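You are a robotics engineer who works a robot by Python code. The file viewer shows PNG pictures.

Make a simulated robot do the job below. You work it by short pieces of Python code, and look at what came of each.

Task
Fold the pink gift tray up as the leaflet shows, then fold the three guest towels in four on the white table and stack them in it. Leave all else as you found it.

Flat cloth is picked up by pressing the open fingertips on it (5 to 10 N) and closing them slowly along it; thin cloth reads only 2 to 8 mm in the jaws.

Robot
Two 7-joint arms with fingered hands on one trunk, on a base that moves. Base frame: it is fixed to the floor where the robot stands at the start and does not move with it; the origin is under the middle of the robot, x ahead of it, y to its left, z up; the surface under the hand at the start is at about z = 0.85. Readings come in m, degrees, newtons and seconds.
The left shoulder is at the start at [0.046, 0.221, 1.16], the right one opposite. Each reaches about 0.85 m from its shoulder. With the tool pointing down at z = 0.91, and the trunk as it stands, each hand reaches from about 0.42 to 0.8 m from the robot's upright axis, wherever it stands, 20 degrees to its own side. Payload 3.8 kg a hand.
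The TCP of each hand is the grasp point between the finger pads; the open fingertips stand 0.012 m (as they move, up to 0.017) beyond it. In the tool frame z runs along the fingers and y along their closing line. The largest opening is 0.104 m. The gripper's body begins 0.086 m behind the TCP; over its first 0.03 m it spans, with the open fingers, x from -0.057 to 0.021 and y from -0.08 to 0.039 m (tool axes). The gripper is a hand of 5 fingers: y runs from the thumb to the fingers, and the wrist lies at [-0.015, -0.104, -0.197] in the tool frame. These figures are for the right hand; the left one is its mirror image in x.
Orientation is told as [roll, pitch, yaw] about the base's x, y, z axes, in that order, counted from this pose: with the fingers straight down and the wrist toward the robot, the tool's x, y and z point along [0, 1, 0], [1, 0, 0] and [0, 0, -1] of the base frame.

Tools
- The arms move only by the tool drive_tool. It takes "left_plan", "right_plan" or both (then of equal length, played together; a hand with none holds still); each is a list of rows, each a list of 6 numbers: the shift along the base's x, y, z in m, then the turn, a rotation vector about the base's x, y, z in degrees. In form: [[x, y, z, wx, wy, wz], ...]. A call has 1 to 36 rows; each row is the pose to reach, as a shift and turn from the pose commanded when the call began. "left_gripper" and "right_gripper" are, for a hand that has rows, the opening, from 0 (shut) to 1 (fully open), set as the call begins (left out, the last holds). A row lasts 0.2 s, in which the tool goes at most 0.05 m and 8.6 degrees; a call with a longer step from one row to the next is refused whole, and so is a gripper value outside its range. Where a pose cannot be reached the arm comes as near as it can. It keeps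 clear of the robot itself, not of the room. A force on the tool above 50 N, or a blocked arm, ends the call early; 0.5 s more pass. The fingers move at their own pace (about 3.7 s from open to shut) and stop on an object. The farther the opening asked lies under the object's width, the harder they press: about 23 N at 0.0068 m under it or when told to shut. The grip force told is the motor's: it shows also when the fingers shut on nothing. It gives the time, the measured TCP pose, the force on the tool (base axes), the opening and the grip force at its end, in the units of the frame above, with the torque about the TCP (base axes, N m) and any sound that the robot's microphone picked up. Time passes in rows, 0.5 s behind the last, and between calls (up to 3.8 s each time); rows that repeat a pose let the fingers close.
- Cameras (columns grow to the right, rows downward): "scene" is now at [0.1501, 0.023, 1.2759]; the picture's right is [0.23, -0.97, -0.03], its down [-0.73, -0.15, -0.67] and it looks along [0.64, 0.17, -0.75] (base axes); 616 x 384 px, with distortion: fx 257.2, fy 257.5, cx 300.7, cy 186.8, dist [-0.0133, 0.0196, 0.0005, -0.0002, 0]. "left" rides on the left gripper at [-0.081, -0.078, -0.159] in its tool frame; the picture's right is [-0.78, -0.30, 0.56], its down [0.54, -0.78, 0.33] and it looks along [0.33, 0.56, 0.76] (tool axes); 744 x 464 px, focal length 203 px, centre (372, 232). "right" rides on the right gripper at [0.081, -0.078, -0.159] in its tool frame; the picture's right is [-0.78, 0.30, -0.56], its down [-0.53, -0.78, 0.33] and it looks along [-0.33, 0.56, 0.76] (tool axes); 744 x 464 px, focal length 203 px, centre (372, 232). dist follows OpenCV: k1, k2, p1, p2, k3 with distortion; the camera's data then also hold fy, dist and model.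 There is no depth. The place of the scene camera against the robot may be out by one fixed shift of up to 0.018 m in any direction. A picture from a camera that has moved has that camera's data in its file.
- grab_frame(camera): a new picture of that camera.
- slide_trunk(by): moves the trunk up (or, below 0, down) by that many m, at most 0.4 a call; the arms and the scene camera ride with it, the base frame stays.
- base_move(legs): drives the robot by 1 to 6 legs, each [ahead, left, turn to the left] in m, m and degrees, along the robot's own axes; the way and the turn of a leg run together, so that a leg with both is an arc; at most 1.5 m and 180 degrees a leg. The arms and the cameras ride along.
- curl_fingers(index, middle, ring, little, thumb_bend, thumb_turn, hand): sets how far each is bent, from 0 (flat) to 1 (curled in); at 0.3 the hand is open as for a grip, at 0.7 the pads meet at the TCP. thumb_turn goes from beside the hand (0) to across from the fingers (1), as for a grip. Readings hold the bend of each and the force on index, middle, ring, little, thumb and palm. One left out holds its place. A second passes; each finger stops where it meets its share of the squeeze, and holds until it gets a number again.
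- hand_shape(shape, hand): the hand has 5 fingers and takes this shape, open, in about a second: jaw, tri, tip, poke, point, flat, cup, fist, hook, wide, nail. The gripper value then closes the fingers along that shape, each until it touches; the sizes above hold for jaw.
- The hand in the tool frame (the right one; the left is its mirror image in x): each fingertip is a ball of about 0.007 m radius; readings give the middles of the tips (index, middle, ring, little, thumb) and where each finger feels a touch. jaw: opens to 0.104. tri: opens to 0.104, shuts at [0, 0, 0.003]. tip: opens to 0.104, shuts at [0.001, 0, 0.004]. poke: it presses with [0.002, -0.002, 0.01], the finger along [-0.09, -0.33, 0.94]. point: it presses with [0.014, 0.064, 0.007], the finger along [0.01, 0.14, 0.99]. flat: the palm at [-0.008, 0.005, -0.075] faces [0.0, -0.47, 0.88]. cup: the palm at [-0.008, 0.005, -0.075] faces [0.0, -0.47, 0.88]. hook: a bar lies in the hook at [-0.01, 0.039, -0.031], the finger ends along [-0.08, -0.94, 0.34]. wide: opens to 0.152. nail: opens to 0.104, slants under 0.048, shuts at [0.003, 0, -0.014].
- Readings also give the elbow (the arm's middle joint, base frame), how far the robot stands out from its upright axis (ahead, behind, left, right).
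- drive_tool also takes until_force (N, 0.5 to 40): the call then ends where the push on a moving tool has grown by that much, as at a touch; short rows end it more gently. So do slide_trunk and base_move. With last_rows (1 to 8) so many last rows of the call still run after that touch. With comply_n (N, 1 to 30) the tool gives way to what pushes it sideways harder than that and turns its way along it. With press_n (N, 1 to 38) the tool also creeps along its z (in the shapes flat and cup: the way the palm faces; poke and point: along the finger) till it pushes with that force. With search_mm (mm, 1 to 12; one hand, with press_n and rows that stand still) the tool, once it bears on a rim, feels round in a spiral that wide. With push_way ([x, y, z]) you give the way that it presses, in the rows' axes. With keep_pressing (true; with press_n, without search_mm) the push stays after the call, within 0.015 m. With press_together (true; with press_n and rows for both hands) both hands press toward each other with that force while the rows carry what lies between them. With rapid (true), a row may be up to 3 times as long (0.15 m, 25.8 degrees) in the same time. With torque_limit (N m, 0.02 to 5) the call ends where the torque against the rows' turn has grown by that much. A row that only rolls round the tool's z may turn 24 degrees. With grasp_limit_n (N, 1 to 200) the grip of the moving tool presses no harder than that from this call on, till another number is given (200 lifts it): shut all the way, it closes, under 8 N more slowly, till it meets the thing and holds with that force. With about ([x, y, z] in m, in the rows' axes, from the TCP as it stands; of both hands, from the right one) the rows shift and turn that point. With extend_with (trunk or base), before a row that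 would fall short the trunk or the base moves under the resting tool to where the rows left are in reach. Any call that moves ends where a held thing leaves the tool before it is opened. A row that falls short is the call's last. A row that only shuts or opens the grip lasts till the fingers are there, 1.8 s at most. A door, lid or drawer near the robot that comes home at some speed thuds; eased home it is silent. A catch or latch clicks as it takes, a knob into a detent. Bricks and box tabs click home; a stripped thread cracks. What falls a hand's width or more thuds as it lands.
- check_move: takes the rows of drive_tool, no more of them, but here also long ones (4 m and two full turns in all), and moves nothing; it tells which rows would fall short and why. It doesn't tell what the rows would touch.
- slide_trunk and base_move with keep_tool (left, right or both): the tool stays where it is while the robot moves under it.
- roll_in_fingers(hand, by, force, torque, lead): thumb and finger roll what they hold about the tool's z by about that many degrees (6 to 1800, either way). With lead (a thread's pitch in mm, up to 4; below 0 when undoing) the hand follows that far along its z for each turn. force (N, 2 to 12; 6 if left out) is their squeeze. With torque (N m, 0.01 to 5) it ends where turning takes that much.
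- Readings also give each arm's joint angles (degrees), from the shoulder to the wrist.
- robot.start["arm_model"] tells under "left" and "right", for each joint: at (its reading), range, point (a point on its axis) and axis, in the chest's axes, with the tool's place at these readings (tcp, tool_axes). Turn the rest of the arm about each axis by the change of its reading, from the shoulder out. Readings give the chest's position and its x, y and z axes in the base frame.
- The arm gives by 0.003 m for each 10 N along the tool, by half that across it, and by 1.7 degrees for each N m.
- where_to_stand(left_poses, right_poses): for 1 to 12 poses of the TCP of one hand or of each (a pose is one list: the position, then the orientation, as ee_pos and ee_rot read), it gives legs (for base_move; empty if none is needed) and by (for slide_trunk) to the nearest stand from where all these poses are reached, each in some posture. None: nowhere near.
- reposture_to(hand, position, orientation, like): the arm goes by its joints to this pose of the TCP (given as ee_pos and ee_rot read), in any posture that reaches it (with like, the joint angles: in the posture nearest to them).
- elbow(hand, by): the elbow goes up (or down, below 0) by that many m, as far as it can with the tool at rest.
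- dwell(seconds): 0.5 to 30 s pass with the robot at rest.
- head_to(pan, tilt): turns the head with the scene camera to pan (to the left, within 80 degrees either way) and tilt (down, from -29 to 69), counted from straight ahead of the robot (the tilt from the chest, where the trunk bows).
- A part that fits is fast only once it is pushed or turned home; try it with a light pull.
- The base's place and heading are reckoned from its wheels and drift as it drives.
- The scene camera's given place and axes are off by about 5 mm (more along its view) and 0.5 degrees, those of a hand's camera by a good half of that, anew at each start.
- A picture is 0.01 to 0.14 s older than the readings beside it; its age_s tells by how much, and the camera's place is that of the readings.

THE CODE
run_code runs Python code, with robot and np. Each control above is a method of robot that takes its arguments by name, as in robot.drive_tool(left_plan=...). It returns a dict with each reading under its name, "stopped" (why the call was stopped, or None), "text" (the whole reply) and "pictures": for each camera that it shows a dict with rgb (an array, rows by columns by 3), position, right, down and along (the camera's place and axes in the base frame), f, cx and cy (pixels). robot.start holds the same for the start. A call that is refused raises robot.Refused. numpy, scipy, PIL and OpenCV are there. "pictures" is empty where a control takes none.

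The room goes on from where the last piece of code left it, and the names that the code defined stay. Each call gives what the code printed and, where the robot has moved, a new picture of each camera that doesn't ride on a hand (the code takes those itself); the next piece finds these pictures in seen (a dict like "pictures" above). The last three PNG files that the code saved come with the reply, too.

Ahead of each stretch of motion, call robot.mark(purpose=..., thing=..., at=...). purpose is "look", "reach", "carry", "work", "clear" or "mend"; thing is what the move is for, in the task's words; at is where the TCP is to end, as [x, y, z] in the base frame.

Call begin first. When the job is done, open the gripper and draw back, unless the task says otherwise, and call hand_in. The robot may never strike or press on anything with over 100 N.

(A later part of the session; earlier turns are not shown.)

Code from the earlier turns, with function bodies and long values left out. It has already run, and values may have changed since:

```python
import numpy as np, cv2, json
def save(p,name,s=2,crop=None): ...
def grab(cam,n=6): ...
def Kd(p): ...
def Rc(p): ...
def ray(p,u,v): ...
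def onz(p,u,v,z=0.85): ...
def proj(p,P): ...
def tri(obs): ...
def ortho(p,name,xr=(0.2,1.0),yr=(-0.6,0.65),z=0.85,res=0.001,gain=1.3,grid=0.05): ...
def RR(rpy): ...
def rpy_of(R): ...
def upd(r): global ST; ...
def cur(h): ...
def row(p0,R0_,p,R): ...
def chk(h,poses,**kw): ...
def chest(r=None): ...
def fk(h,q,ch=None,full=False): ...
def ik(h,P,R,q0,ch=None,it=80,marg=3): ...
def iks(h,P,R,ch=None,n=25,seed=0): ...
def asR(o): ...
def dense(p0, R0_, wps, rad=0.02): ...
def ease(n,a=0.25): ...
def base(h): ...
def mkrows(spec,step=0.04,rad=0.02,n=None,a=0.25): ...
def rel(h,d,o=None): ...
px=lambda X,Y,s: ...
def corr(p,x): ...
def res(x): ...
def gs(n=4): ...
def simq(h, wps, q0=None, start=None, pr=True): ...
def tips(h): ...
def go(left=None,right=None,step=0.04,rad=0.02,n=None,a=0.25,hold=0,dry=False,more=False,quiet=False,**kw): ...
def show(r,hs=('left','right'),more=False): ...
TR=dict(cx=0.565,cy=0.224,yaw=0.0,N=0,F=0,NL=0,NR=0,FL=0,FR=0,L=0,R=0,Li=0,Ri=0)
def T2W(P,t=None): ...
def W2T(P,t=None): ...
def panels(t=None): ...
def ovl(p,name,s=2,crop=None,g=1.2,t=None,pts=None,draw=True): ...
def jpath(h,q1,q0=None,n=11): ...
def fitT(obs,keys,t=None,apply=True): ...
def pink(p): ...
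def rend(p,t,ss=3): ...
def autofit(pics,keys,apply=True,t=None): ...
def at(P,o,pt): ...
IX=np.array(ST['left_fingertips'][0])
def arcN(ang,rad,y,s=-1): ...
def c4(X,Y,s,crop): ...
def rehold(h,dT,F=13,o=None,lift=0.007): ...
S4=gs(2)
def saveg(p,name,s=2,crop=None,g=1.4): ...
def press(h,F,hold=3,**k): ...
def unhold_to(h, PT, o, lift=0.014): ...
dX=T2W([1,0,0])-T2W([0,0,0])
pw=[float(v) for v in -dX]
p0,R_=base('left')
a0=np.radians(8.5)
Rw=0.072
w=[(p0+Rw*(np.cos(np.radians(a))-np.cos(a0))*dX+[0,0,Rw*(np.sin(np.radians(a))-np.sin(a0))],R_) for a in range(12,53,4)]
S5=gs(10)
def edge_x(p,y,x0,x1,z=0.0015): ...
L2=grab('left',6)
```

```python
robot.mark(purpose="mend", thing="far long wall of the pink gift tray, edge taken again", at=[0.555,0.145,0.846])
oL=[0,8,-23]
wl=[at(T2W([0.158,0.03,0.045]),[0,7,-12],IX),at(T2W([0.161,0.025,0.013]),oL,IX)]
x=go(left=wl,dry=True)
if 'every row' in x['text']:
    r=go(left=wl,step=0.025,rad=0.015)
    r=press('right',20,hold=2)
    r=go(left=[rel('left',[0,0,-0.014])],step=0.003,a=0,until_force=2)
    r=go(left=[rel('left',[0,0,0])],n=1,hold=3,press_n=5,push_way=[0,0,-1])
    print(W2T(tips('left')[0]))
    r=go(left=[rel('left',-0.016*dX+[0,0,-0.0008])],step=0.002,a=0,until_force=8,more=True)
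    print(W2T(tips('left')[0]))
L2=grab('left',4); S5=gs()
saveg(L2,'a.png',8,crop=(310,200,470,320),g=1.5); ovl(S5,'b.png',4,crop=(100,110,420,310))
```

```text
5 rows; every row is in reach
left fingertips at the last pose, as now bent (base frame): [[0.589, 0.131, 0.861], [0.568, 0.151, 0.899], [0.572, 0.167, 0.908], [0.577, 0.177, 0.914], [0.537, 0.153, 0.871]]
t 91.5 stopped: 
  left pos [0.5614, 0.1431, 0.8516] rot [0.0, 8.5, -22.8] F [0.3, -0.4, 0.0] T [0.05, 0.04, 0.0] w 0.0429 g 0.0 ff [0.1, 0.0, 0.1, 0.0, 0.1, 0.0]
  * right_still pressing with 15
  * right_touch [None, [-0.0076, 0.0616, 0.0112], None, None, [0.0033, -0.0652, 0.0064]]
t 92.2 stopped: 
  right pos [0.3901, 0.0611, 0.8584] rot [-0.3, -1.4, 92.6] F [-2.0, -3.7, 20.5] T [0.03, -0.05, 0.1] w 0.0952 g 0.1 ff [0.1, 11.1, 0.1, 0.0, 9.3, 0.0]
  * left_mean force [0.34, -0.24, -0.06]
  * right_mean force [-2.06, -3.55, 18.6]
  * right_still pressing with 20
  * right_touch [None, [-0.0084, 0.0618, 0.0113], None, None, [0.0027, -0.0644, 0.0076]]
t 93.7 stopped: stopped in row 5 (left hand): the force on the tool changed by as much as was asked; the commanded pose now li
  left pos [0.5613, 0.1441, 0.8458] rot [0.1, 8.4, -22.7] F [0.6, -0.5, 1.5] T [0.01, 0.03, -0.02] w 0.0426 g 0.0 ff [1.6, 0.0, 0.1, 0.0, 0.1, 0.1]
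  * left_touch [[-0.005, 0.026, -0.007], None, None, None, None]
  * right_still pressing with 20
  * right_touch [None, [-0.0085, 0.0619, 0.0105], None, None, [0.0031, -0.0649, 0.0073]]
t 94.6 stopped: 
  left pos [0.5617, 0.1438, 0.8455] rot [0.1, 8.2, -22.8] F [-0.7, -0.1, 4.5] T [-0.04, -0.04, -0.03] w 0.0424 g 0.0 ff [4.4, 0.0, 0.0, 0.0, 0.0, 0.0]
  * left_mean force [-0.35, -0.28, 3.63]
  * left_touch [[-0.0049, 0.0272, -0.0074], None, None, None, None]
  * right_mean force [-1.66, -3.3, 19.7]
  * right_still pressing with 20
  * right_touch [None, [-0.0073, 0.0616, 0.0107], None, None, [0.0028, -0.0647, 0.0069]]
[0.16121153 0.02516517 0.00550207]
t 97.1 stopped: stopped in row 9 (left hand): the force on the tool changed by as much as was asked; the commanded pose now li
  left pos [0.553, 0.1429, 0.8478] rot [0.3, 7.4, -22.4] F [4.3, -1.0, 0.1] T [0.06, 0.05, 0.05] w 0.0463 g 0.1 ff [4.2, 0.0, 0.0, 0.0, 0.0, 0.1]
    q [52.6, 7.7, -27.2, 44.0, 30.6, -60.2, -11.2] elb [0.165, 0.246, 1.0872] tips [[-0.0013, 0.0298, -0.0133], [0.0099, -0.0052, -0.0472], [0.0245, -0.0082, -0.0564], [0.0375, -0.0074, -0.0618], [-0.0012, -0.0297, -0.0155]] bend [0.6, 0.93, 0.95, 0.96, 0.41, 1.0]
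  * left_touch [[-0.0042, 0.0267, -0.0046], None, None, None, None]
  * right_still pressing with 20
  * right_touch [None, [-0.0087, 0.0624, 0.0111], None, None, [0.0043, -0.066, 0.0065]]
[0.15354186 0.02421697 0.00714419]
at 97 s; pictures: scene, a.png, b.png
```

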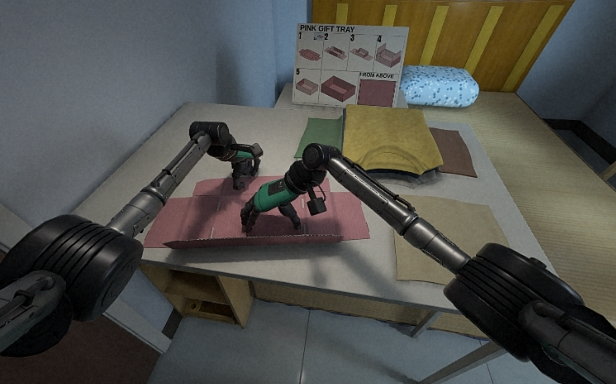

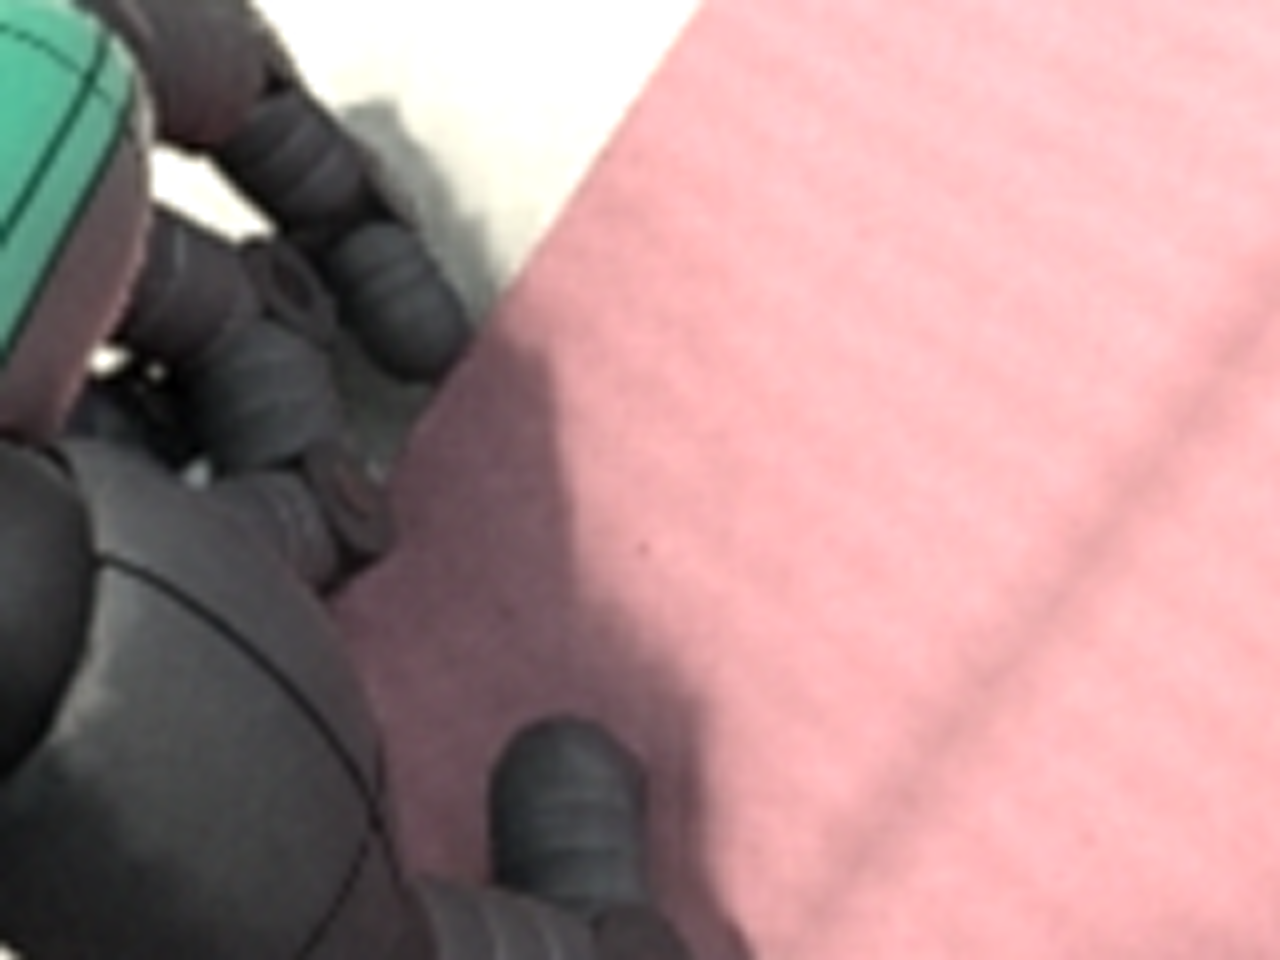

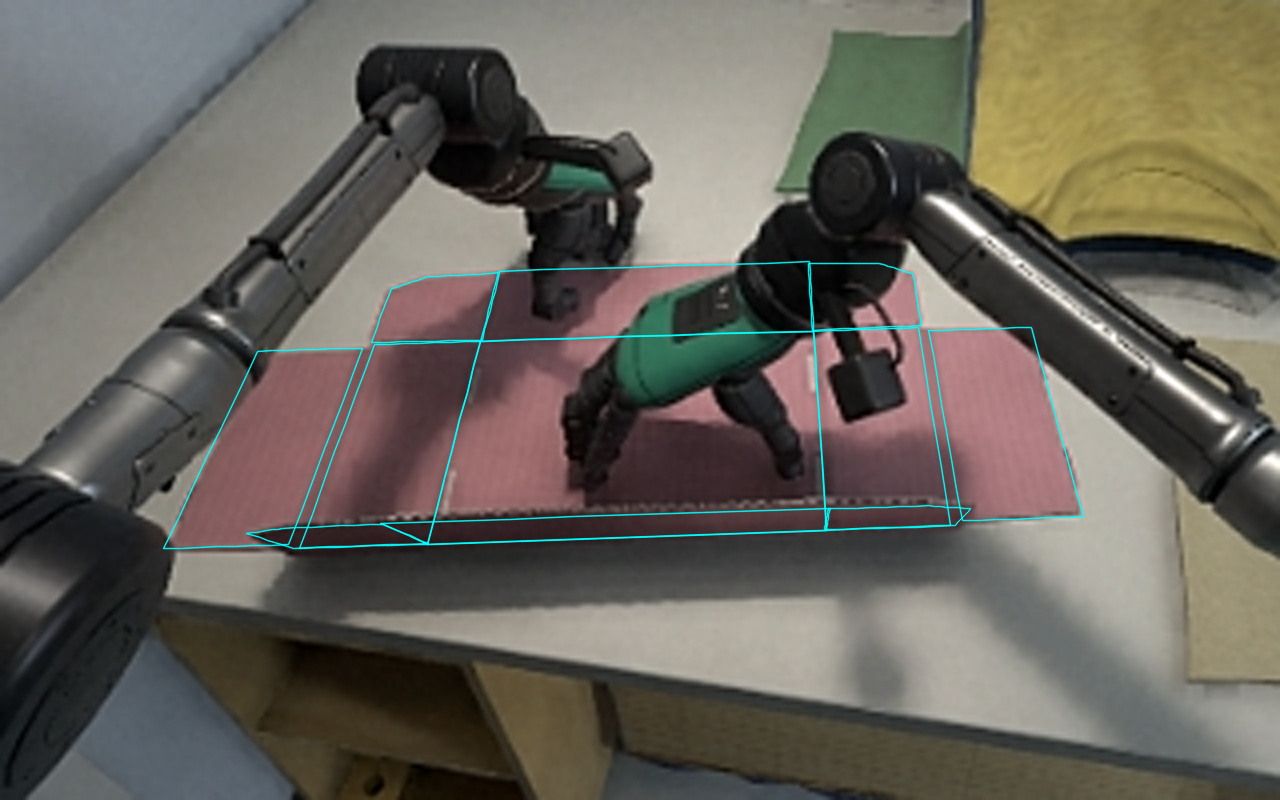

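```python
def arcpts(h,a_from,a_to,Rw,dirv,n):
    p0,R_=base(h); a0=np.radians(a_from)
    return [(p0+Rw*(np.cos(a)-np.cos(a0))*dirv+[0,0,Rw*(np.sin(a)-np.sin(a0))],R_) for a in np.radians(np.linspace(a_from,a_to,n+1)[1:])]
robot.mark(purpose="work", thing="far long wall of the pink gift tray, folded up", at=[0.43,0.19,0.86])
r=go(left=[rel('left',[0,0,0])],n=1,hold=3,press_n=8.5,push_way=pw,keep_pressing=True,more=True)
r=go(left=arcpts('left',1,17,0.072,dX,4),n=7,a=0,rad=0.002,press_n=8.5,push_way=pw,more=True)
print(W2T(tips('left')[0]))
L2=grab('left',3); S5=gs(3); TR['F']=17
saveg(L2,'a.png',8,crop=(310,200,470,320),g=1.5); ovl(S5,'b.png',4,crop=(100,110,420,310))
```

```text
t 98.6 stopped: 
  left pos [0.5529, 0.1431, 0.8477] rot [0.3, 7.4, -22.3] F [8.2, -0.8, -0.5] T [0.04, 0.09, 0.09] w 0.0445 g 0.0 ff [7.7, 0.1, 0.0, 0.0, 0.0, 0.0]
    q [52.4, 7.8, -27.2, 44.4, 30.4, -60.3, -11.0] elb [0.1648, 0.2469, 1.0861] tips [[-0.0006, 0.0307, -0.0139], [0.0099, -0.0052, -0.0472], [0.0245, -0.0082, -0.0564], [0.0375, -0.0074, -0.0618], [-0.0012, -0.0297, -0.0155]] bend [0.61, 0.93, 0.95, 0.96, 0.41, 1.0]
  * left_mean force [7.3, -0.52, -0.37]
  * left_still pressing with 8.5
  * left_touch [[-0.0044, 0.0273, -0.0076], None, None, None, None]
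  * right_mean force [-3.59, -4.01, 21.26]
  * right_still pressing with 20
  * right_touch [None, [-0.009, 0.0623, 0.0109], None, None, [0.0043, -0.0648, 0.007]]
t 100.5 stopped: 
  left pos [0.5515, 0.1433, 0.8678] rot [0.3, 7.4, -22.2] F [8.4, -0.4, 0.0] T [0.04, 0.08, 0.1] w 0.0429 g 0.1 ff [8.0, 0.1, 0.0, 0.1, 0.0, 0.0]
    q [51.9, 9.0, -27.0, 49.3, 30.1, -63.9, -9.2] elb [0.1631, 0.2532, 1.085] tips [[-0.0005, 0.029, -0.0136], [0.0099, -0.0052, -0.0472], [0.0245, -0.0082, -0.0564], [0.0375, -0.0074, -0.0618], [-0.0012, -0.0297, -0.0155]] bend [0.63, 0.93, 0.95, 0.96, 0.41, 1.0]
  * left_touch [[-0.0056, 0.0259, -0.0059], None, None, None, None]
  * right_still pressing with 20
  * right_touch [None, [-0.0092, 0.0619, 0.0105], None, None, [0.0025, -0.0649, 0.0069]]
[0.15175752 0.02581758 0.02754887]
at 101 s; pictures: scene, a.png, b.png
```

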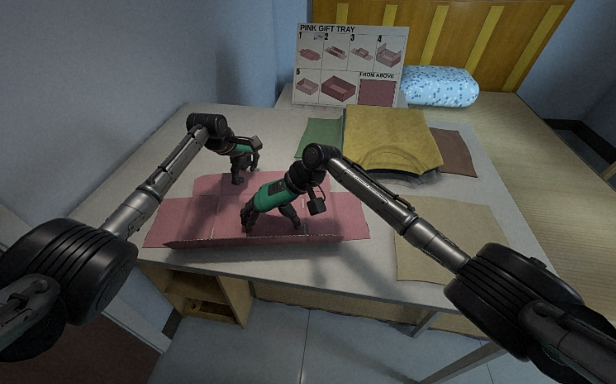

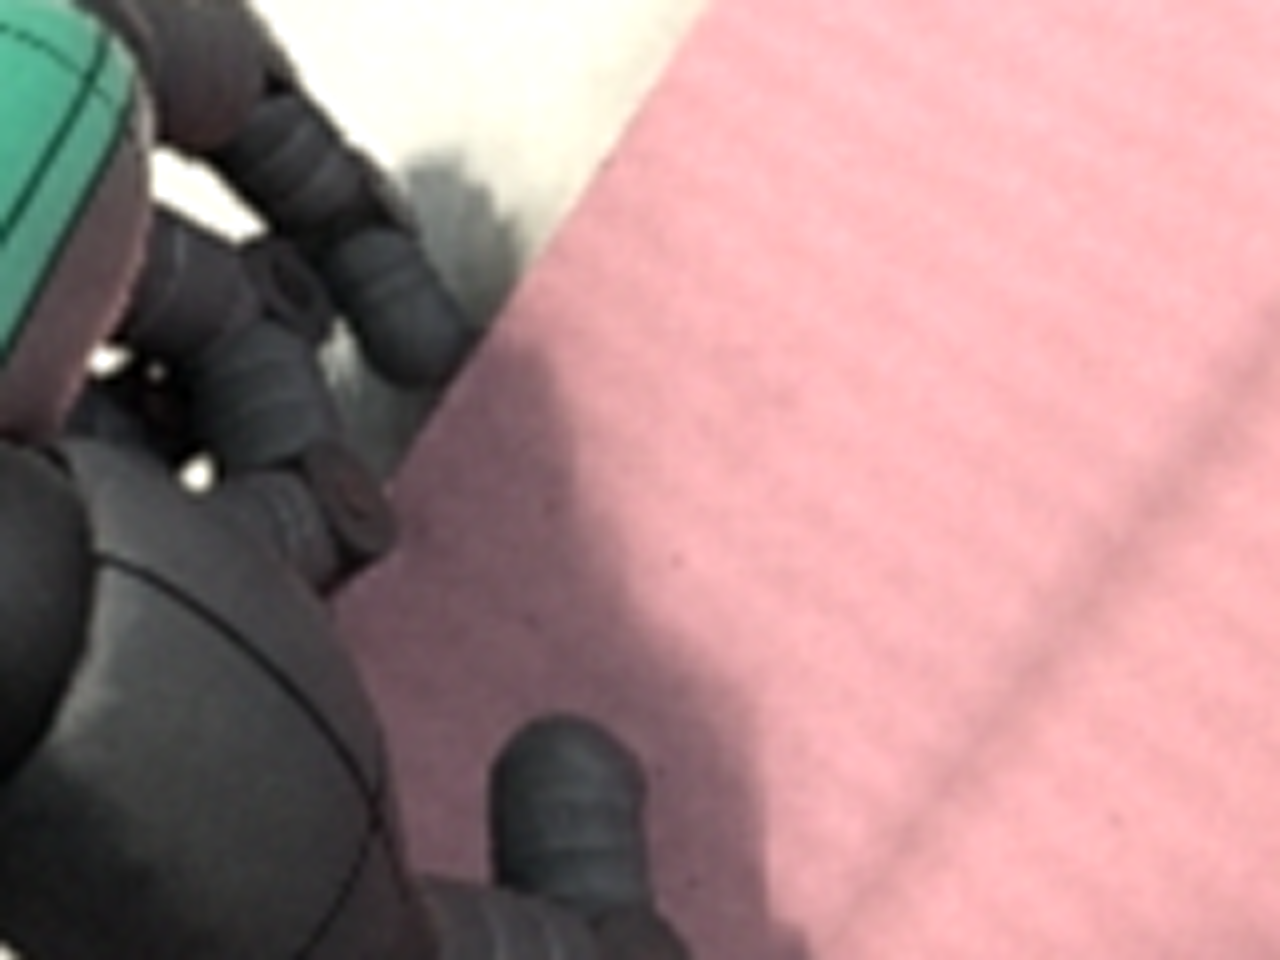

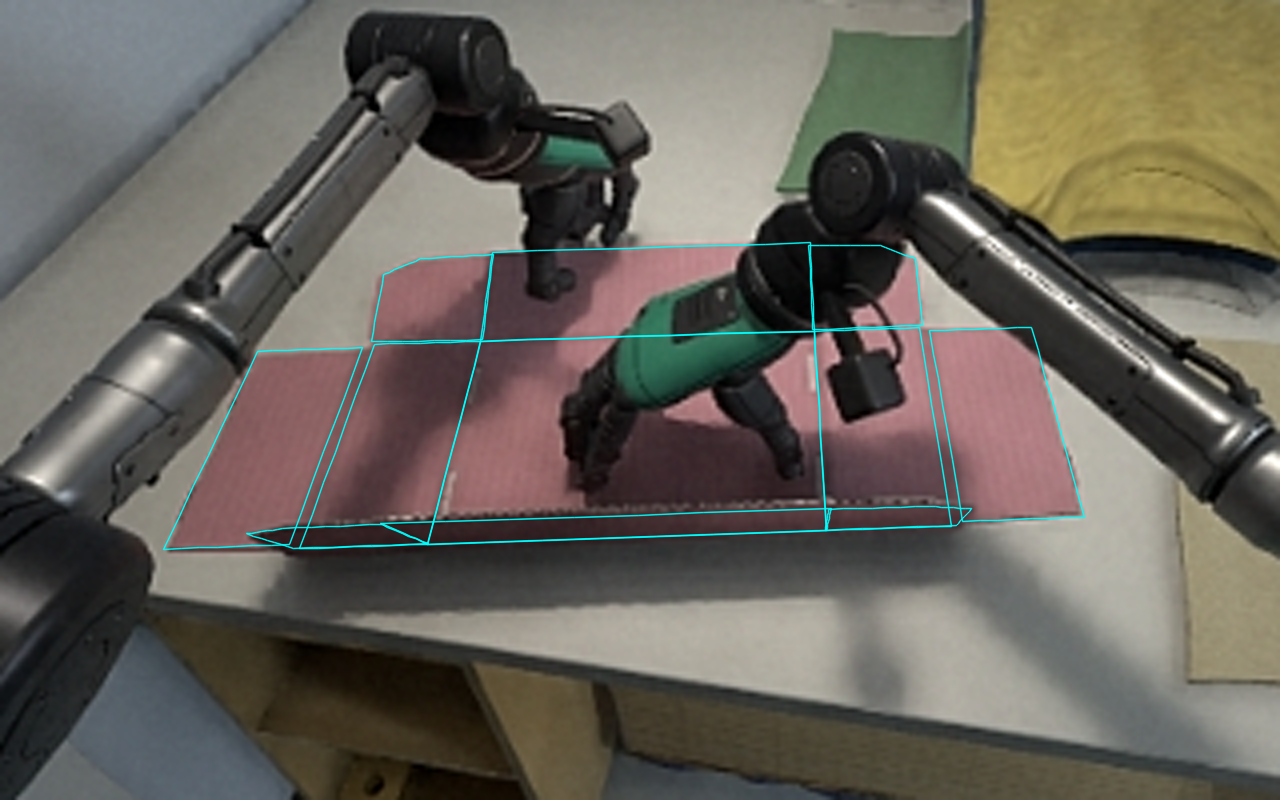

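```python
pw2=[float(v) for v in -dX*np.cos(np.radians(33))-np.array([0,0,np.sin(np.radians(33))])]
r=go(left=arcpts('left',17,55,0.072,dX,10),n=11,a=0,rad=0.002,press_n=8.2,push_way=pw2,more=True)
print(W2T(tips('left')[0]))
L2=grab('left',3); S5=gs(3); TR['F']=55
ovl(L2,'a.png',2,g=1.2); ovl(S5,'b.png',4,crop=(100,110,420,310))
```

```text
t 105.2 stopped: 
  left pos [0.5217, 0.1426, 0.9061] rot [0.3, 7.3, -22.1] F [3.8, 1.2, 1.7] T [0.0, 0.04, 0.08] w 0.0416 g 0.0 ff [6.8, 0.0, 0.1, 0.1, 0.0, 0.1]
    q [46.3, 13.4, -26.3, 67.1, 29.6, -73.5, -3.8] elb [0.143, 0.2761, 1.0649] tips [[-0.0009, 0.0278, -0.0141], [0.0099, -0.0052, -0.0472], [0.0245, -0.0082, -0.0564], [0.0375, -0.0074, -0.0618], [-0.0012, -0.0297, -0.0155]] bend [0.63, 0.93, 0.95, 0.96, 0.41, 1.0]
  * left_touch [[-0.004, 0.0251, -0.0071], None, None, None, None]
  * right_still pressing with 20
  * right_touch [None, [-0.0082, 0.0616, 0.0115], None, None, [0.0034, -0.0653, 0.0072]]
[0.1207698  0.02654142 0.06654845]
at 105 s; pictures: scene, a.png, b.png
```

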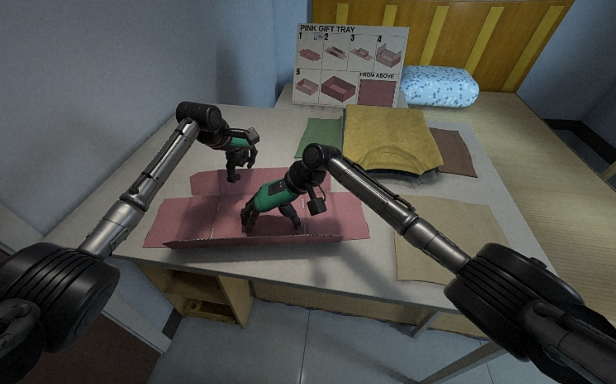

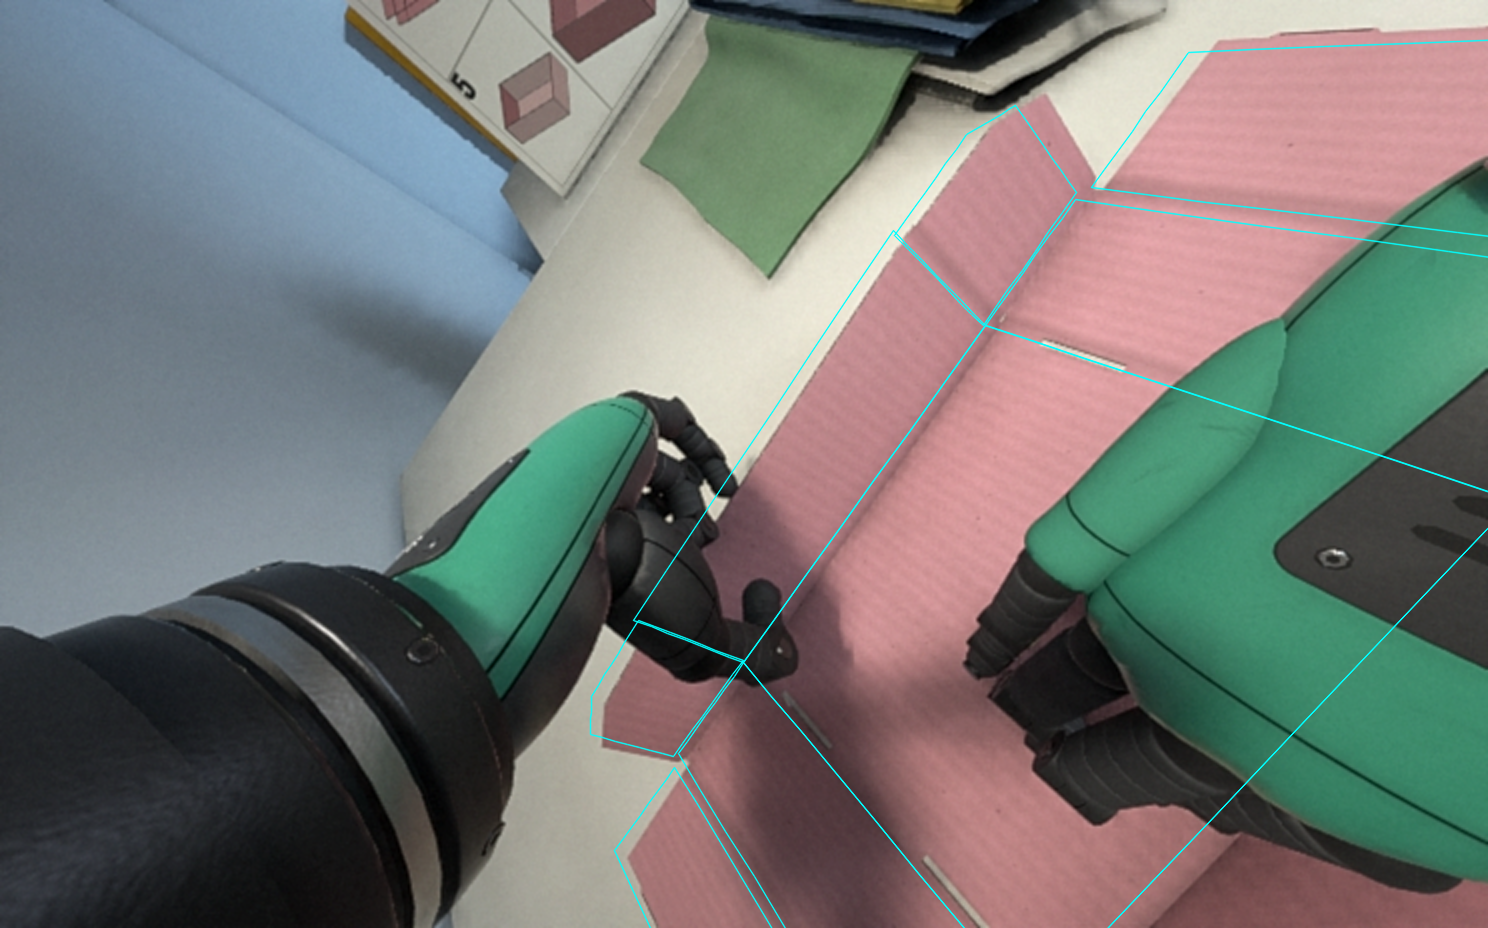

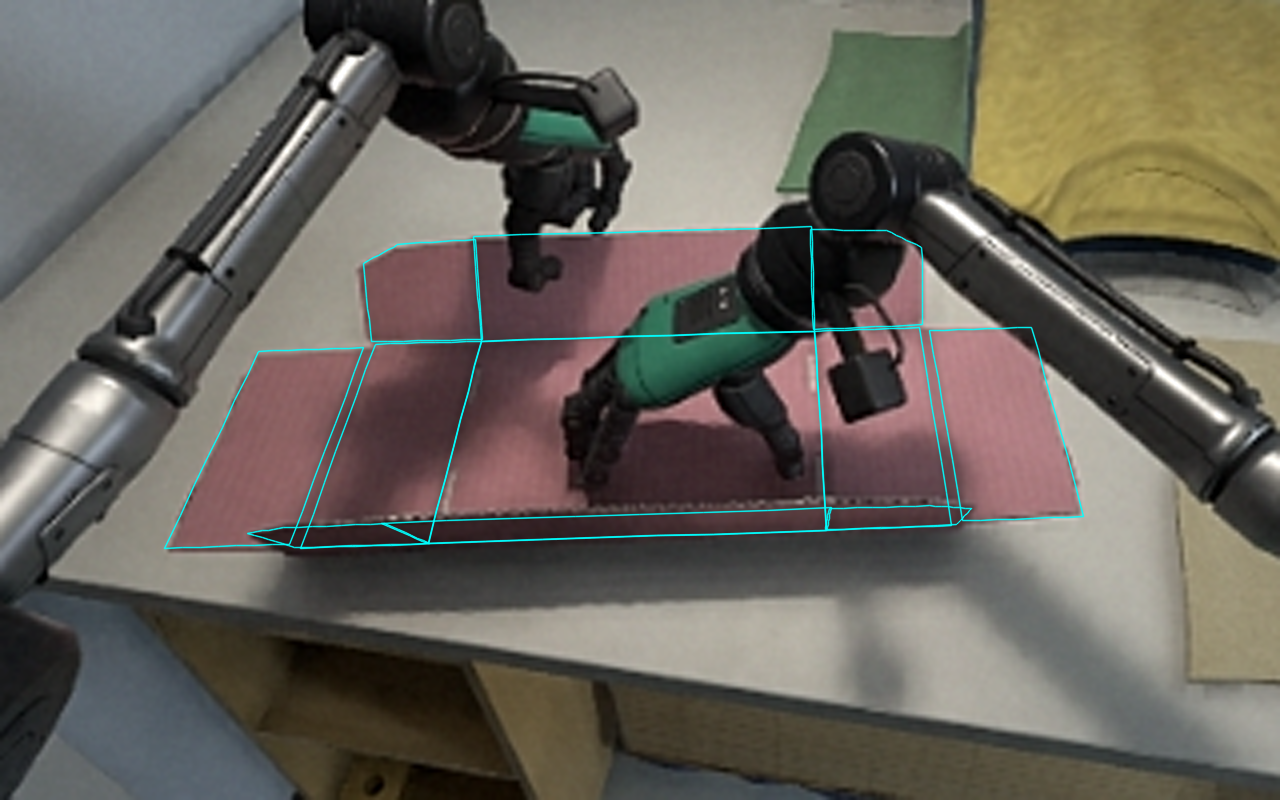

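```python
pw3=[float(v) for v in -dX*np.cos(np.radians(60))-np.array([0,0,np.sin(np.radians(60))])]
r=go(left=arcpts('left',55,78,0.0715,dX,6),n=6,a=0,rad=0.002,press_n=6.5,push_way=pw3,more=True)
print(W2T(tips('left')[0]))
S4=gs(2)
IX=np.array([-0.001,0.0283,-0.014]); oL=[0,6,-18]
wl=[at(T2W([0.125,0.04,0.080]),oL,IX),at(T2W([0.160,0.07,0.058]),oL,IX),at(T2W([0.168,0.086,0.03]),oL,IX)]
r=go(left=wl,step=0.02,rad=0.015,more=True)
L2=grab('left',3); S5=gs(3); TR['F']=78; ovl(S4,'c.png',4,crop=(100,110,420,310)); TR['F']=35
ovl(L2,'a.png',2,g=1.2); ovl(S5,'b.png',4,crop=(100,110,420,310))
```

```text
t 109.1 stopped: 
  left pos [0.4941, 0.141, 0.9156] rot [0.2, 7.4, -22.4] F [2.7, 0.6, 2.3] T [0.0, 0.02, 0.04] w 0.0426 g 0.0 ff [3.4, 0.1, 0.1, 0.0, 0.1, 0.1]
    q [41.7, 16.0, -25.8, 77.3, 29.7, -77.8, -1.0] elb [0.1248, 0.289, 1.0509] tips [[-0.0006, 0.0289, -0.0142], [0.0099, -0.0052, -0.0472], [0.0245, -0.0082, -0.0564], [0.0375, -0.0074, -0.0618], [-0.0012, -0.0297, -0.0155]] bend [0.63, 0.93, 0.95, 0.96, 0.41, 1.0]
  * left_touch [[-0.0043, 0.0248, -0.0091], None, None, None, None]
  * right_still pressing with 20
  * right_touch [None, [-0.008, 0.0622, 0.0113], None, None, [0.0036, -0.0651, 0.0071]]
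[0.09421255 0.02580107 0.07595738]
t 111.5 stopped: 
  left pos [0.564, 0.202, 0.8686] rot [0.1, 5.7, -17.3] F [0.3, -0.2, 0.0] T [0.03, 0.05, 0.0] w 0.0426 g 0.1 ff [0.0, 0.1, 0.0, 0.0, 0.0, 0.1]
    q [52.3, 12.6, -23.3, 46.7, 31.2, -61.4, -11.0] elb [0.1621, 0.2731, 1.0889] tips [[-0.0006, 0.0289, -0.0142], [0.0099, -0.0052, -0.0472], [0.0245, -0.0082, -0.0564], [0.0375, -0.0074, -0.0618], [-0.0012, -0.0297, -0.0155]] bend [0.63, 0.93, 0.95, 0.96, 0.41, 1.0]
  * right_still pressing with 20
  * right_touch [None, [-0.0073, 0.0621, 0.0121], None, None, [0.0033, -0.0648, 0.0073]]
at 112 s; pictures: scene, c.png, a.png, b.png
```

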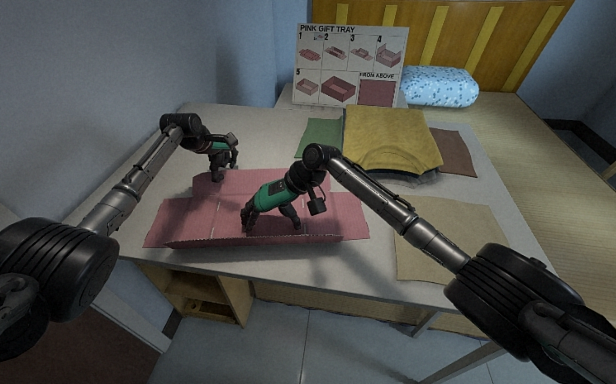

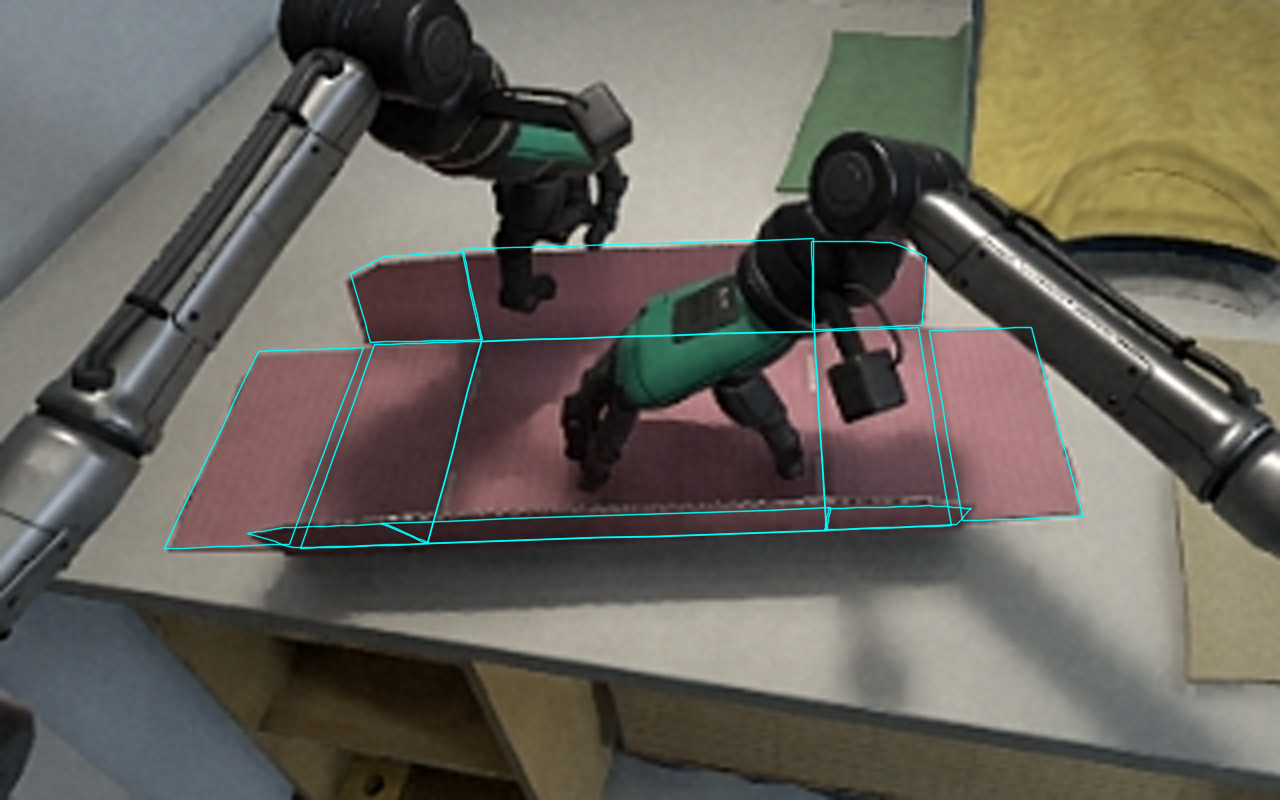

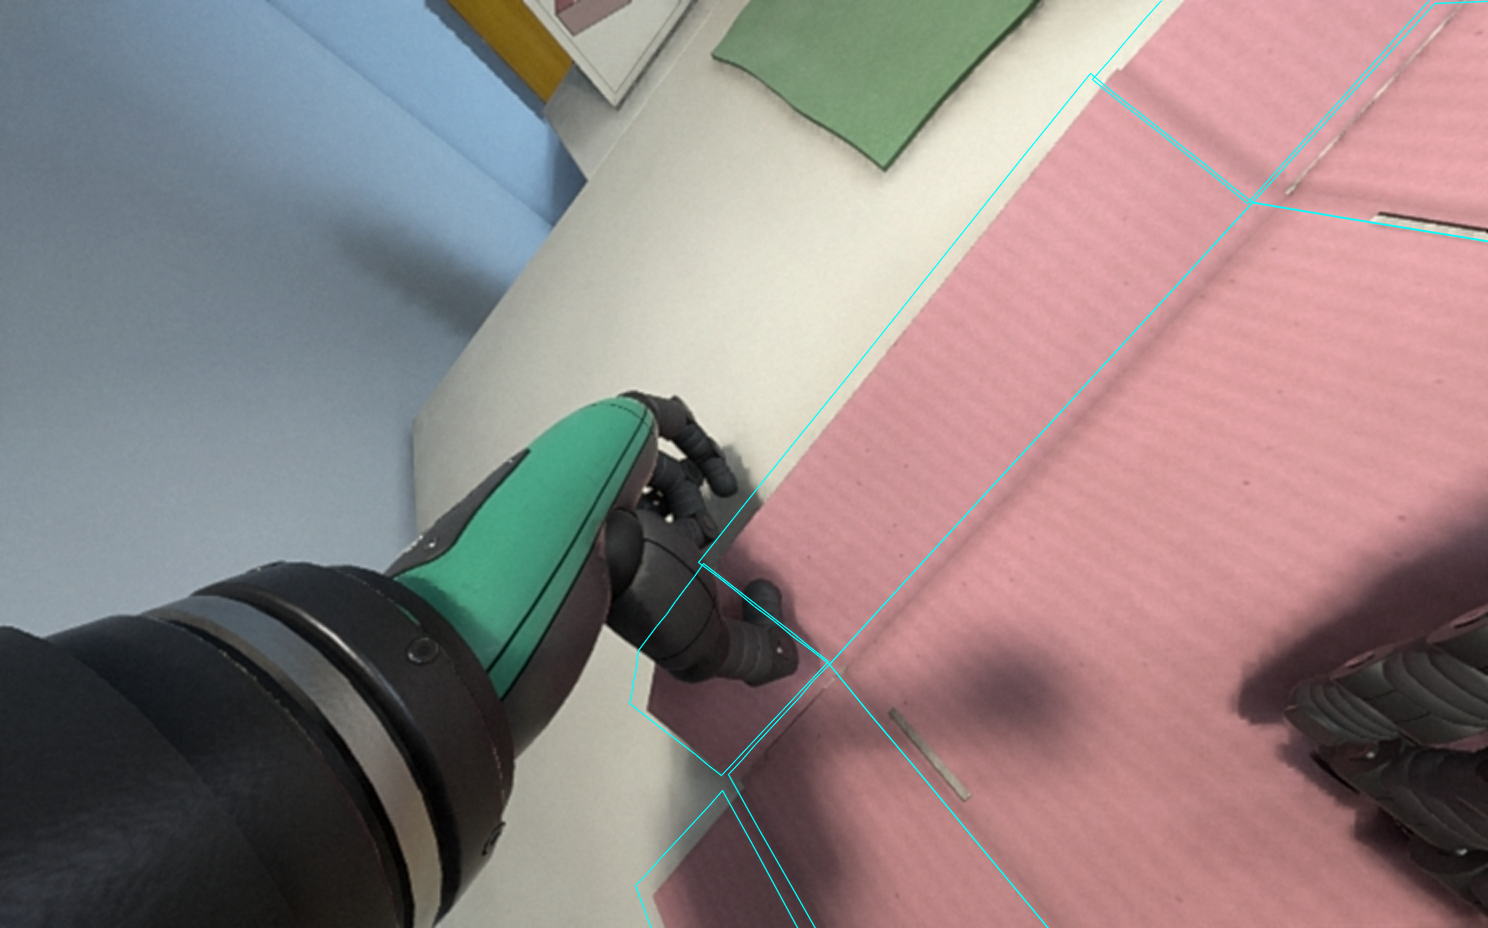

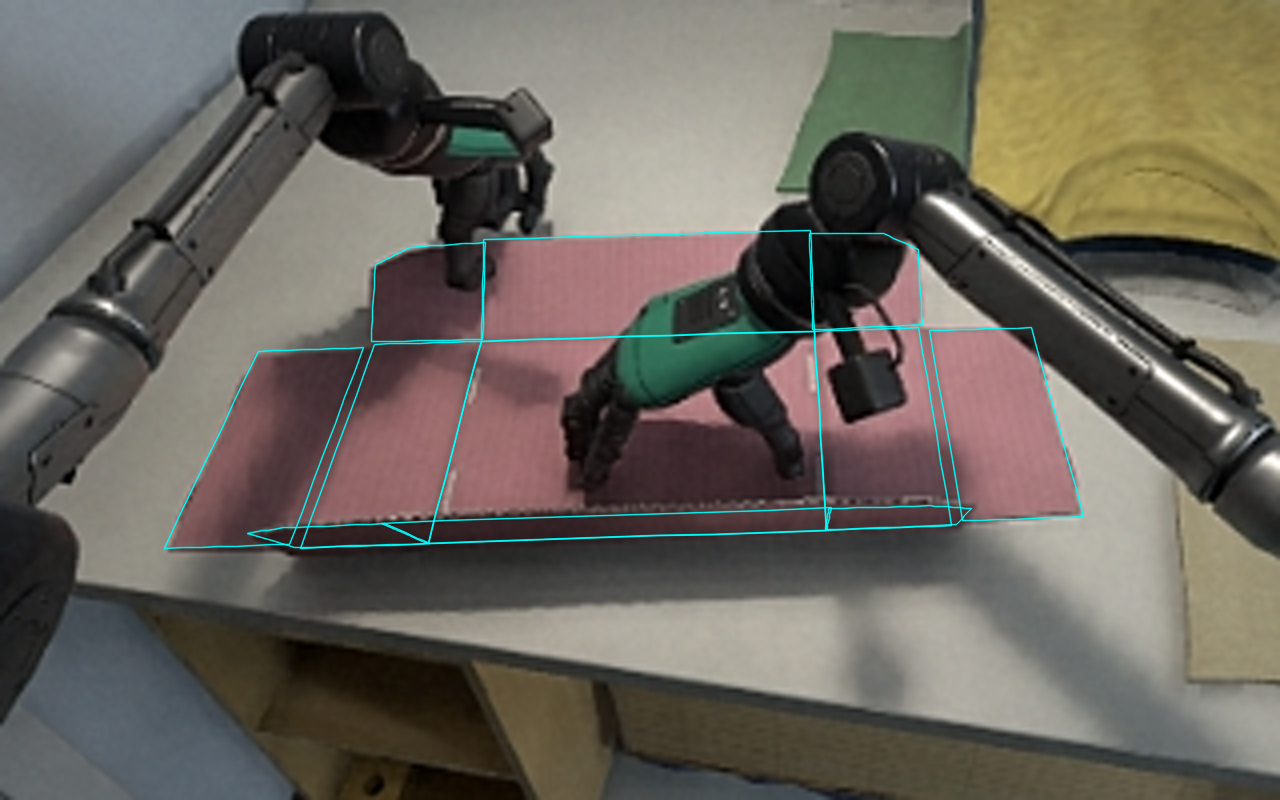

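```python
def arcF(ang,rad,y,hx=0.077,hz=0.0): a=np.radians(ang); return T2W([hx+rad*np.cos(a),y,hz+rad*np.sin(a)])
yv=0.084
wl=[at(T2W([0.148,yv,0.034]),oL,IX),at(arcF(27,0.062,yv),oL,IX)]+[at(arcF(a,0.063,yv),oL,IX) for a in range(40,131,10)]+[at(arcF(a,0.061,yv),oL,IX) for a in (140,150)]
x=go(left=wl,dry=True,step=0.014,rad=0.005)
if 'every row' in x['text']:
    r=go(left=wl,step=0.014,rad=0.005,more=True)
    print(W2T(tips('left')[0]))
L2=grab('left',3); S5=gs(3); TR['F']=156; R4=grab('right',3)
ovl(L2,'a.png',2,g=1.2); ovl(S5,'b.png',4,crop=(100,110,420,310)); ovl(R4,'c.png',2)
```

```text
15 rows; every row is in reach
left fingertips at the last pose, as now bent (base frame): [[0.449, 0.184, 0.88], [0.424, 0.202, 0.916], [0.426, 0.218, 0.926], [0.43, 0.23, 0.932], [0.394, 0.201, 0.887]]
t 117.1 stopped: 
  left pos [0.4263, 0.1942, 0.8788] rot [0.2, 4.1, -17.0] F [9.3, 1.5, 14.6] T [-0.15, -0.26, 0.15] w 0.0452 g 0.0 ff [17.1, 0.1, 0.1, 0.0, 0.0, 0.0]
    q [22.4, 25.8, -19.4, 97.1, 28.6, -74.0, 4.6] elb [0.042, 0.3392, 1.0119] tips [[-0.0007, 0.0313, -0.015], [0.0099, -0.0052, -0.0472], [0.0245, -0.0082, -0.0564], [0.0375, -0.0074, -0.0618], [-0.0012, -0.0297, -0.0155]] bend [0.61, 0.93, 0.95, 0.96, 0.41, 1.0]
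  * left_touch [[-0.005, 0.0268, -0.0077], None, None, None, None]
  * right_still pressing with 20
  * right_touch [None, [-0.0074, 0.0621, 0.0123], None, None, [0.0024, -0.0643, 0.0075]]
[0.03154082 0.08377452 0.04152121]
at 117 s; pictures: scene, a.png, b.png, c.png
```

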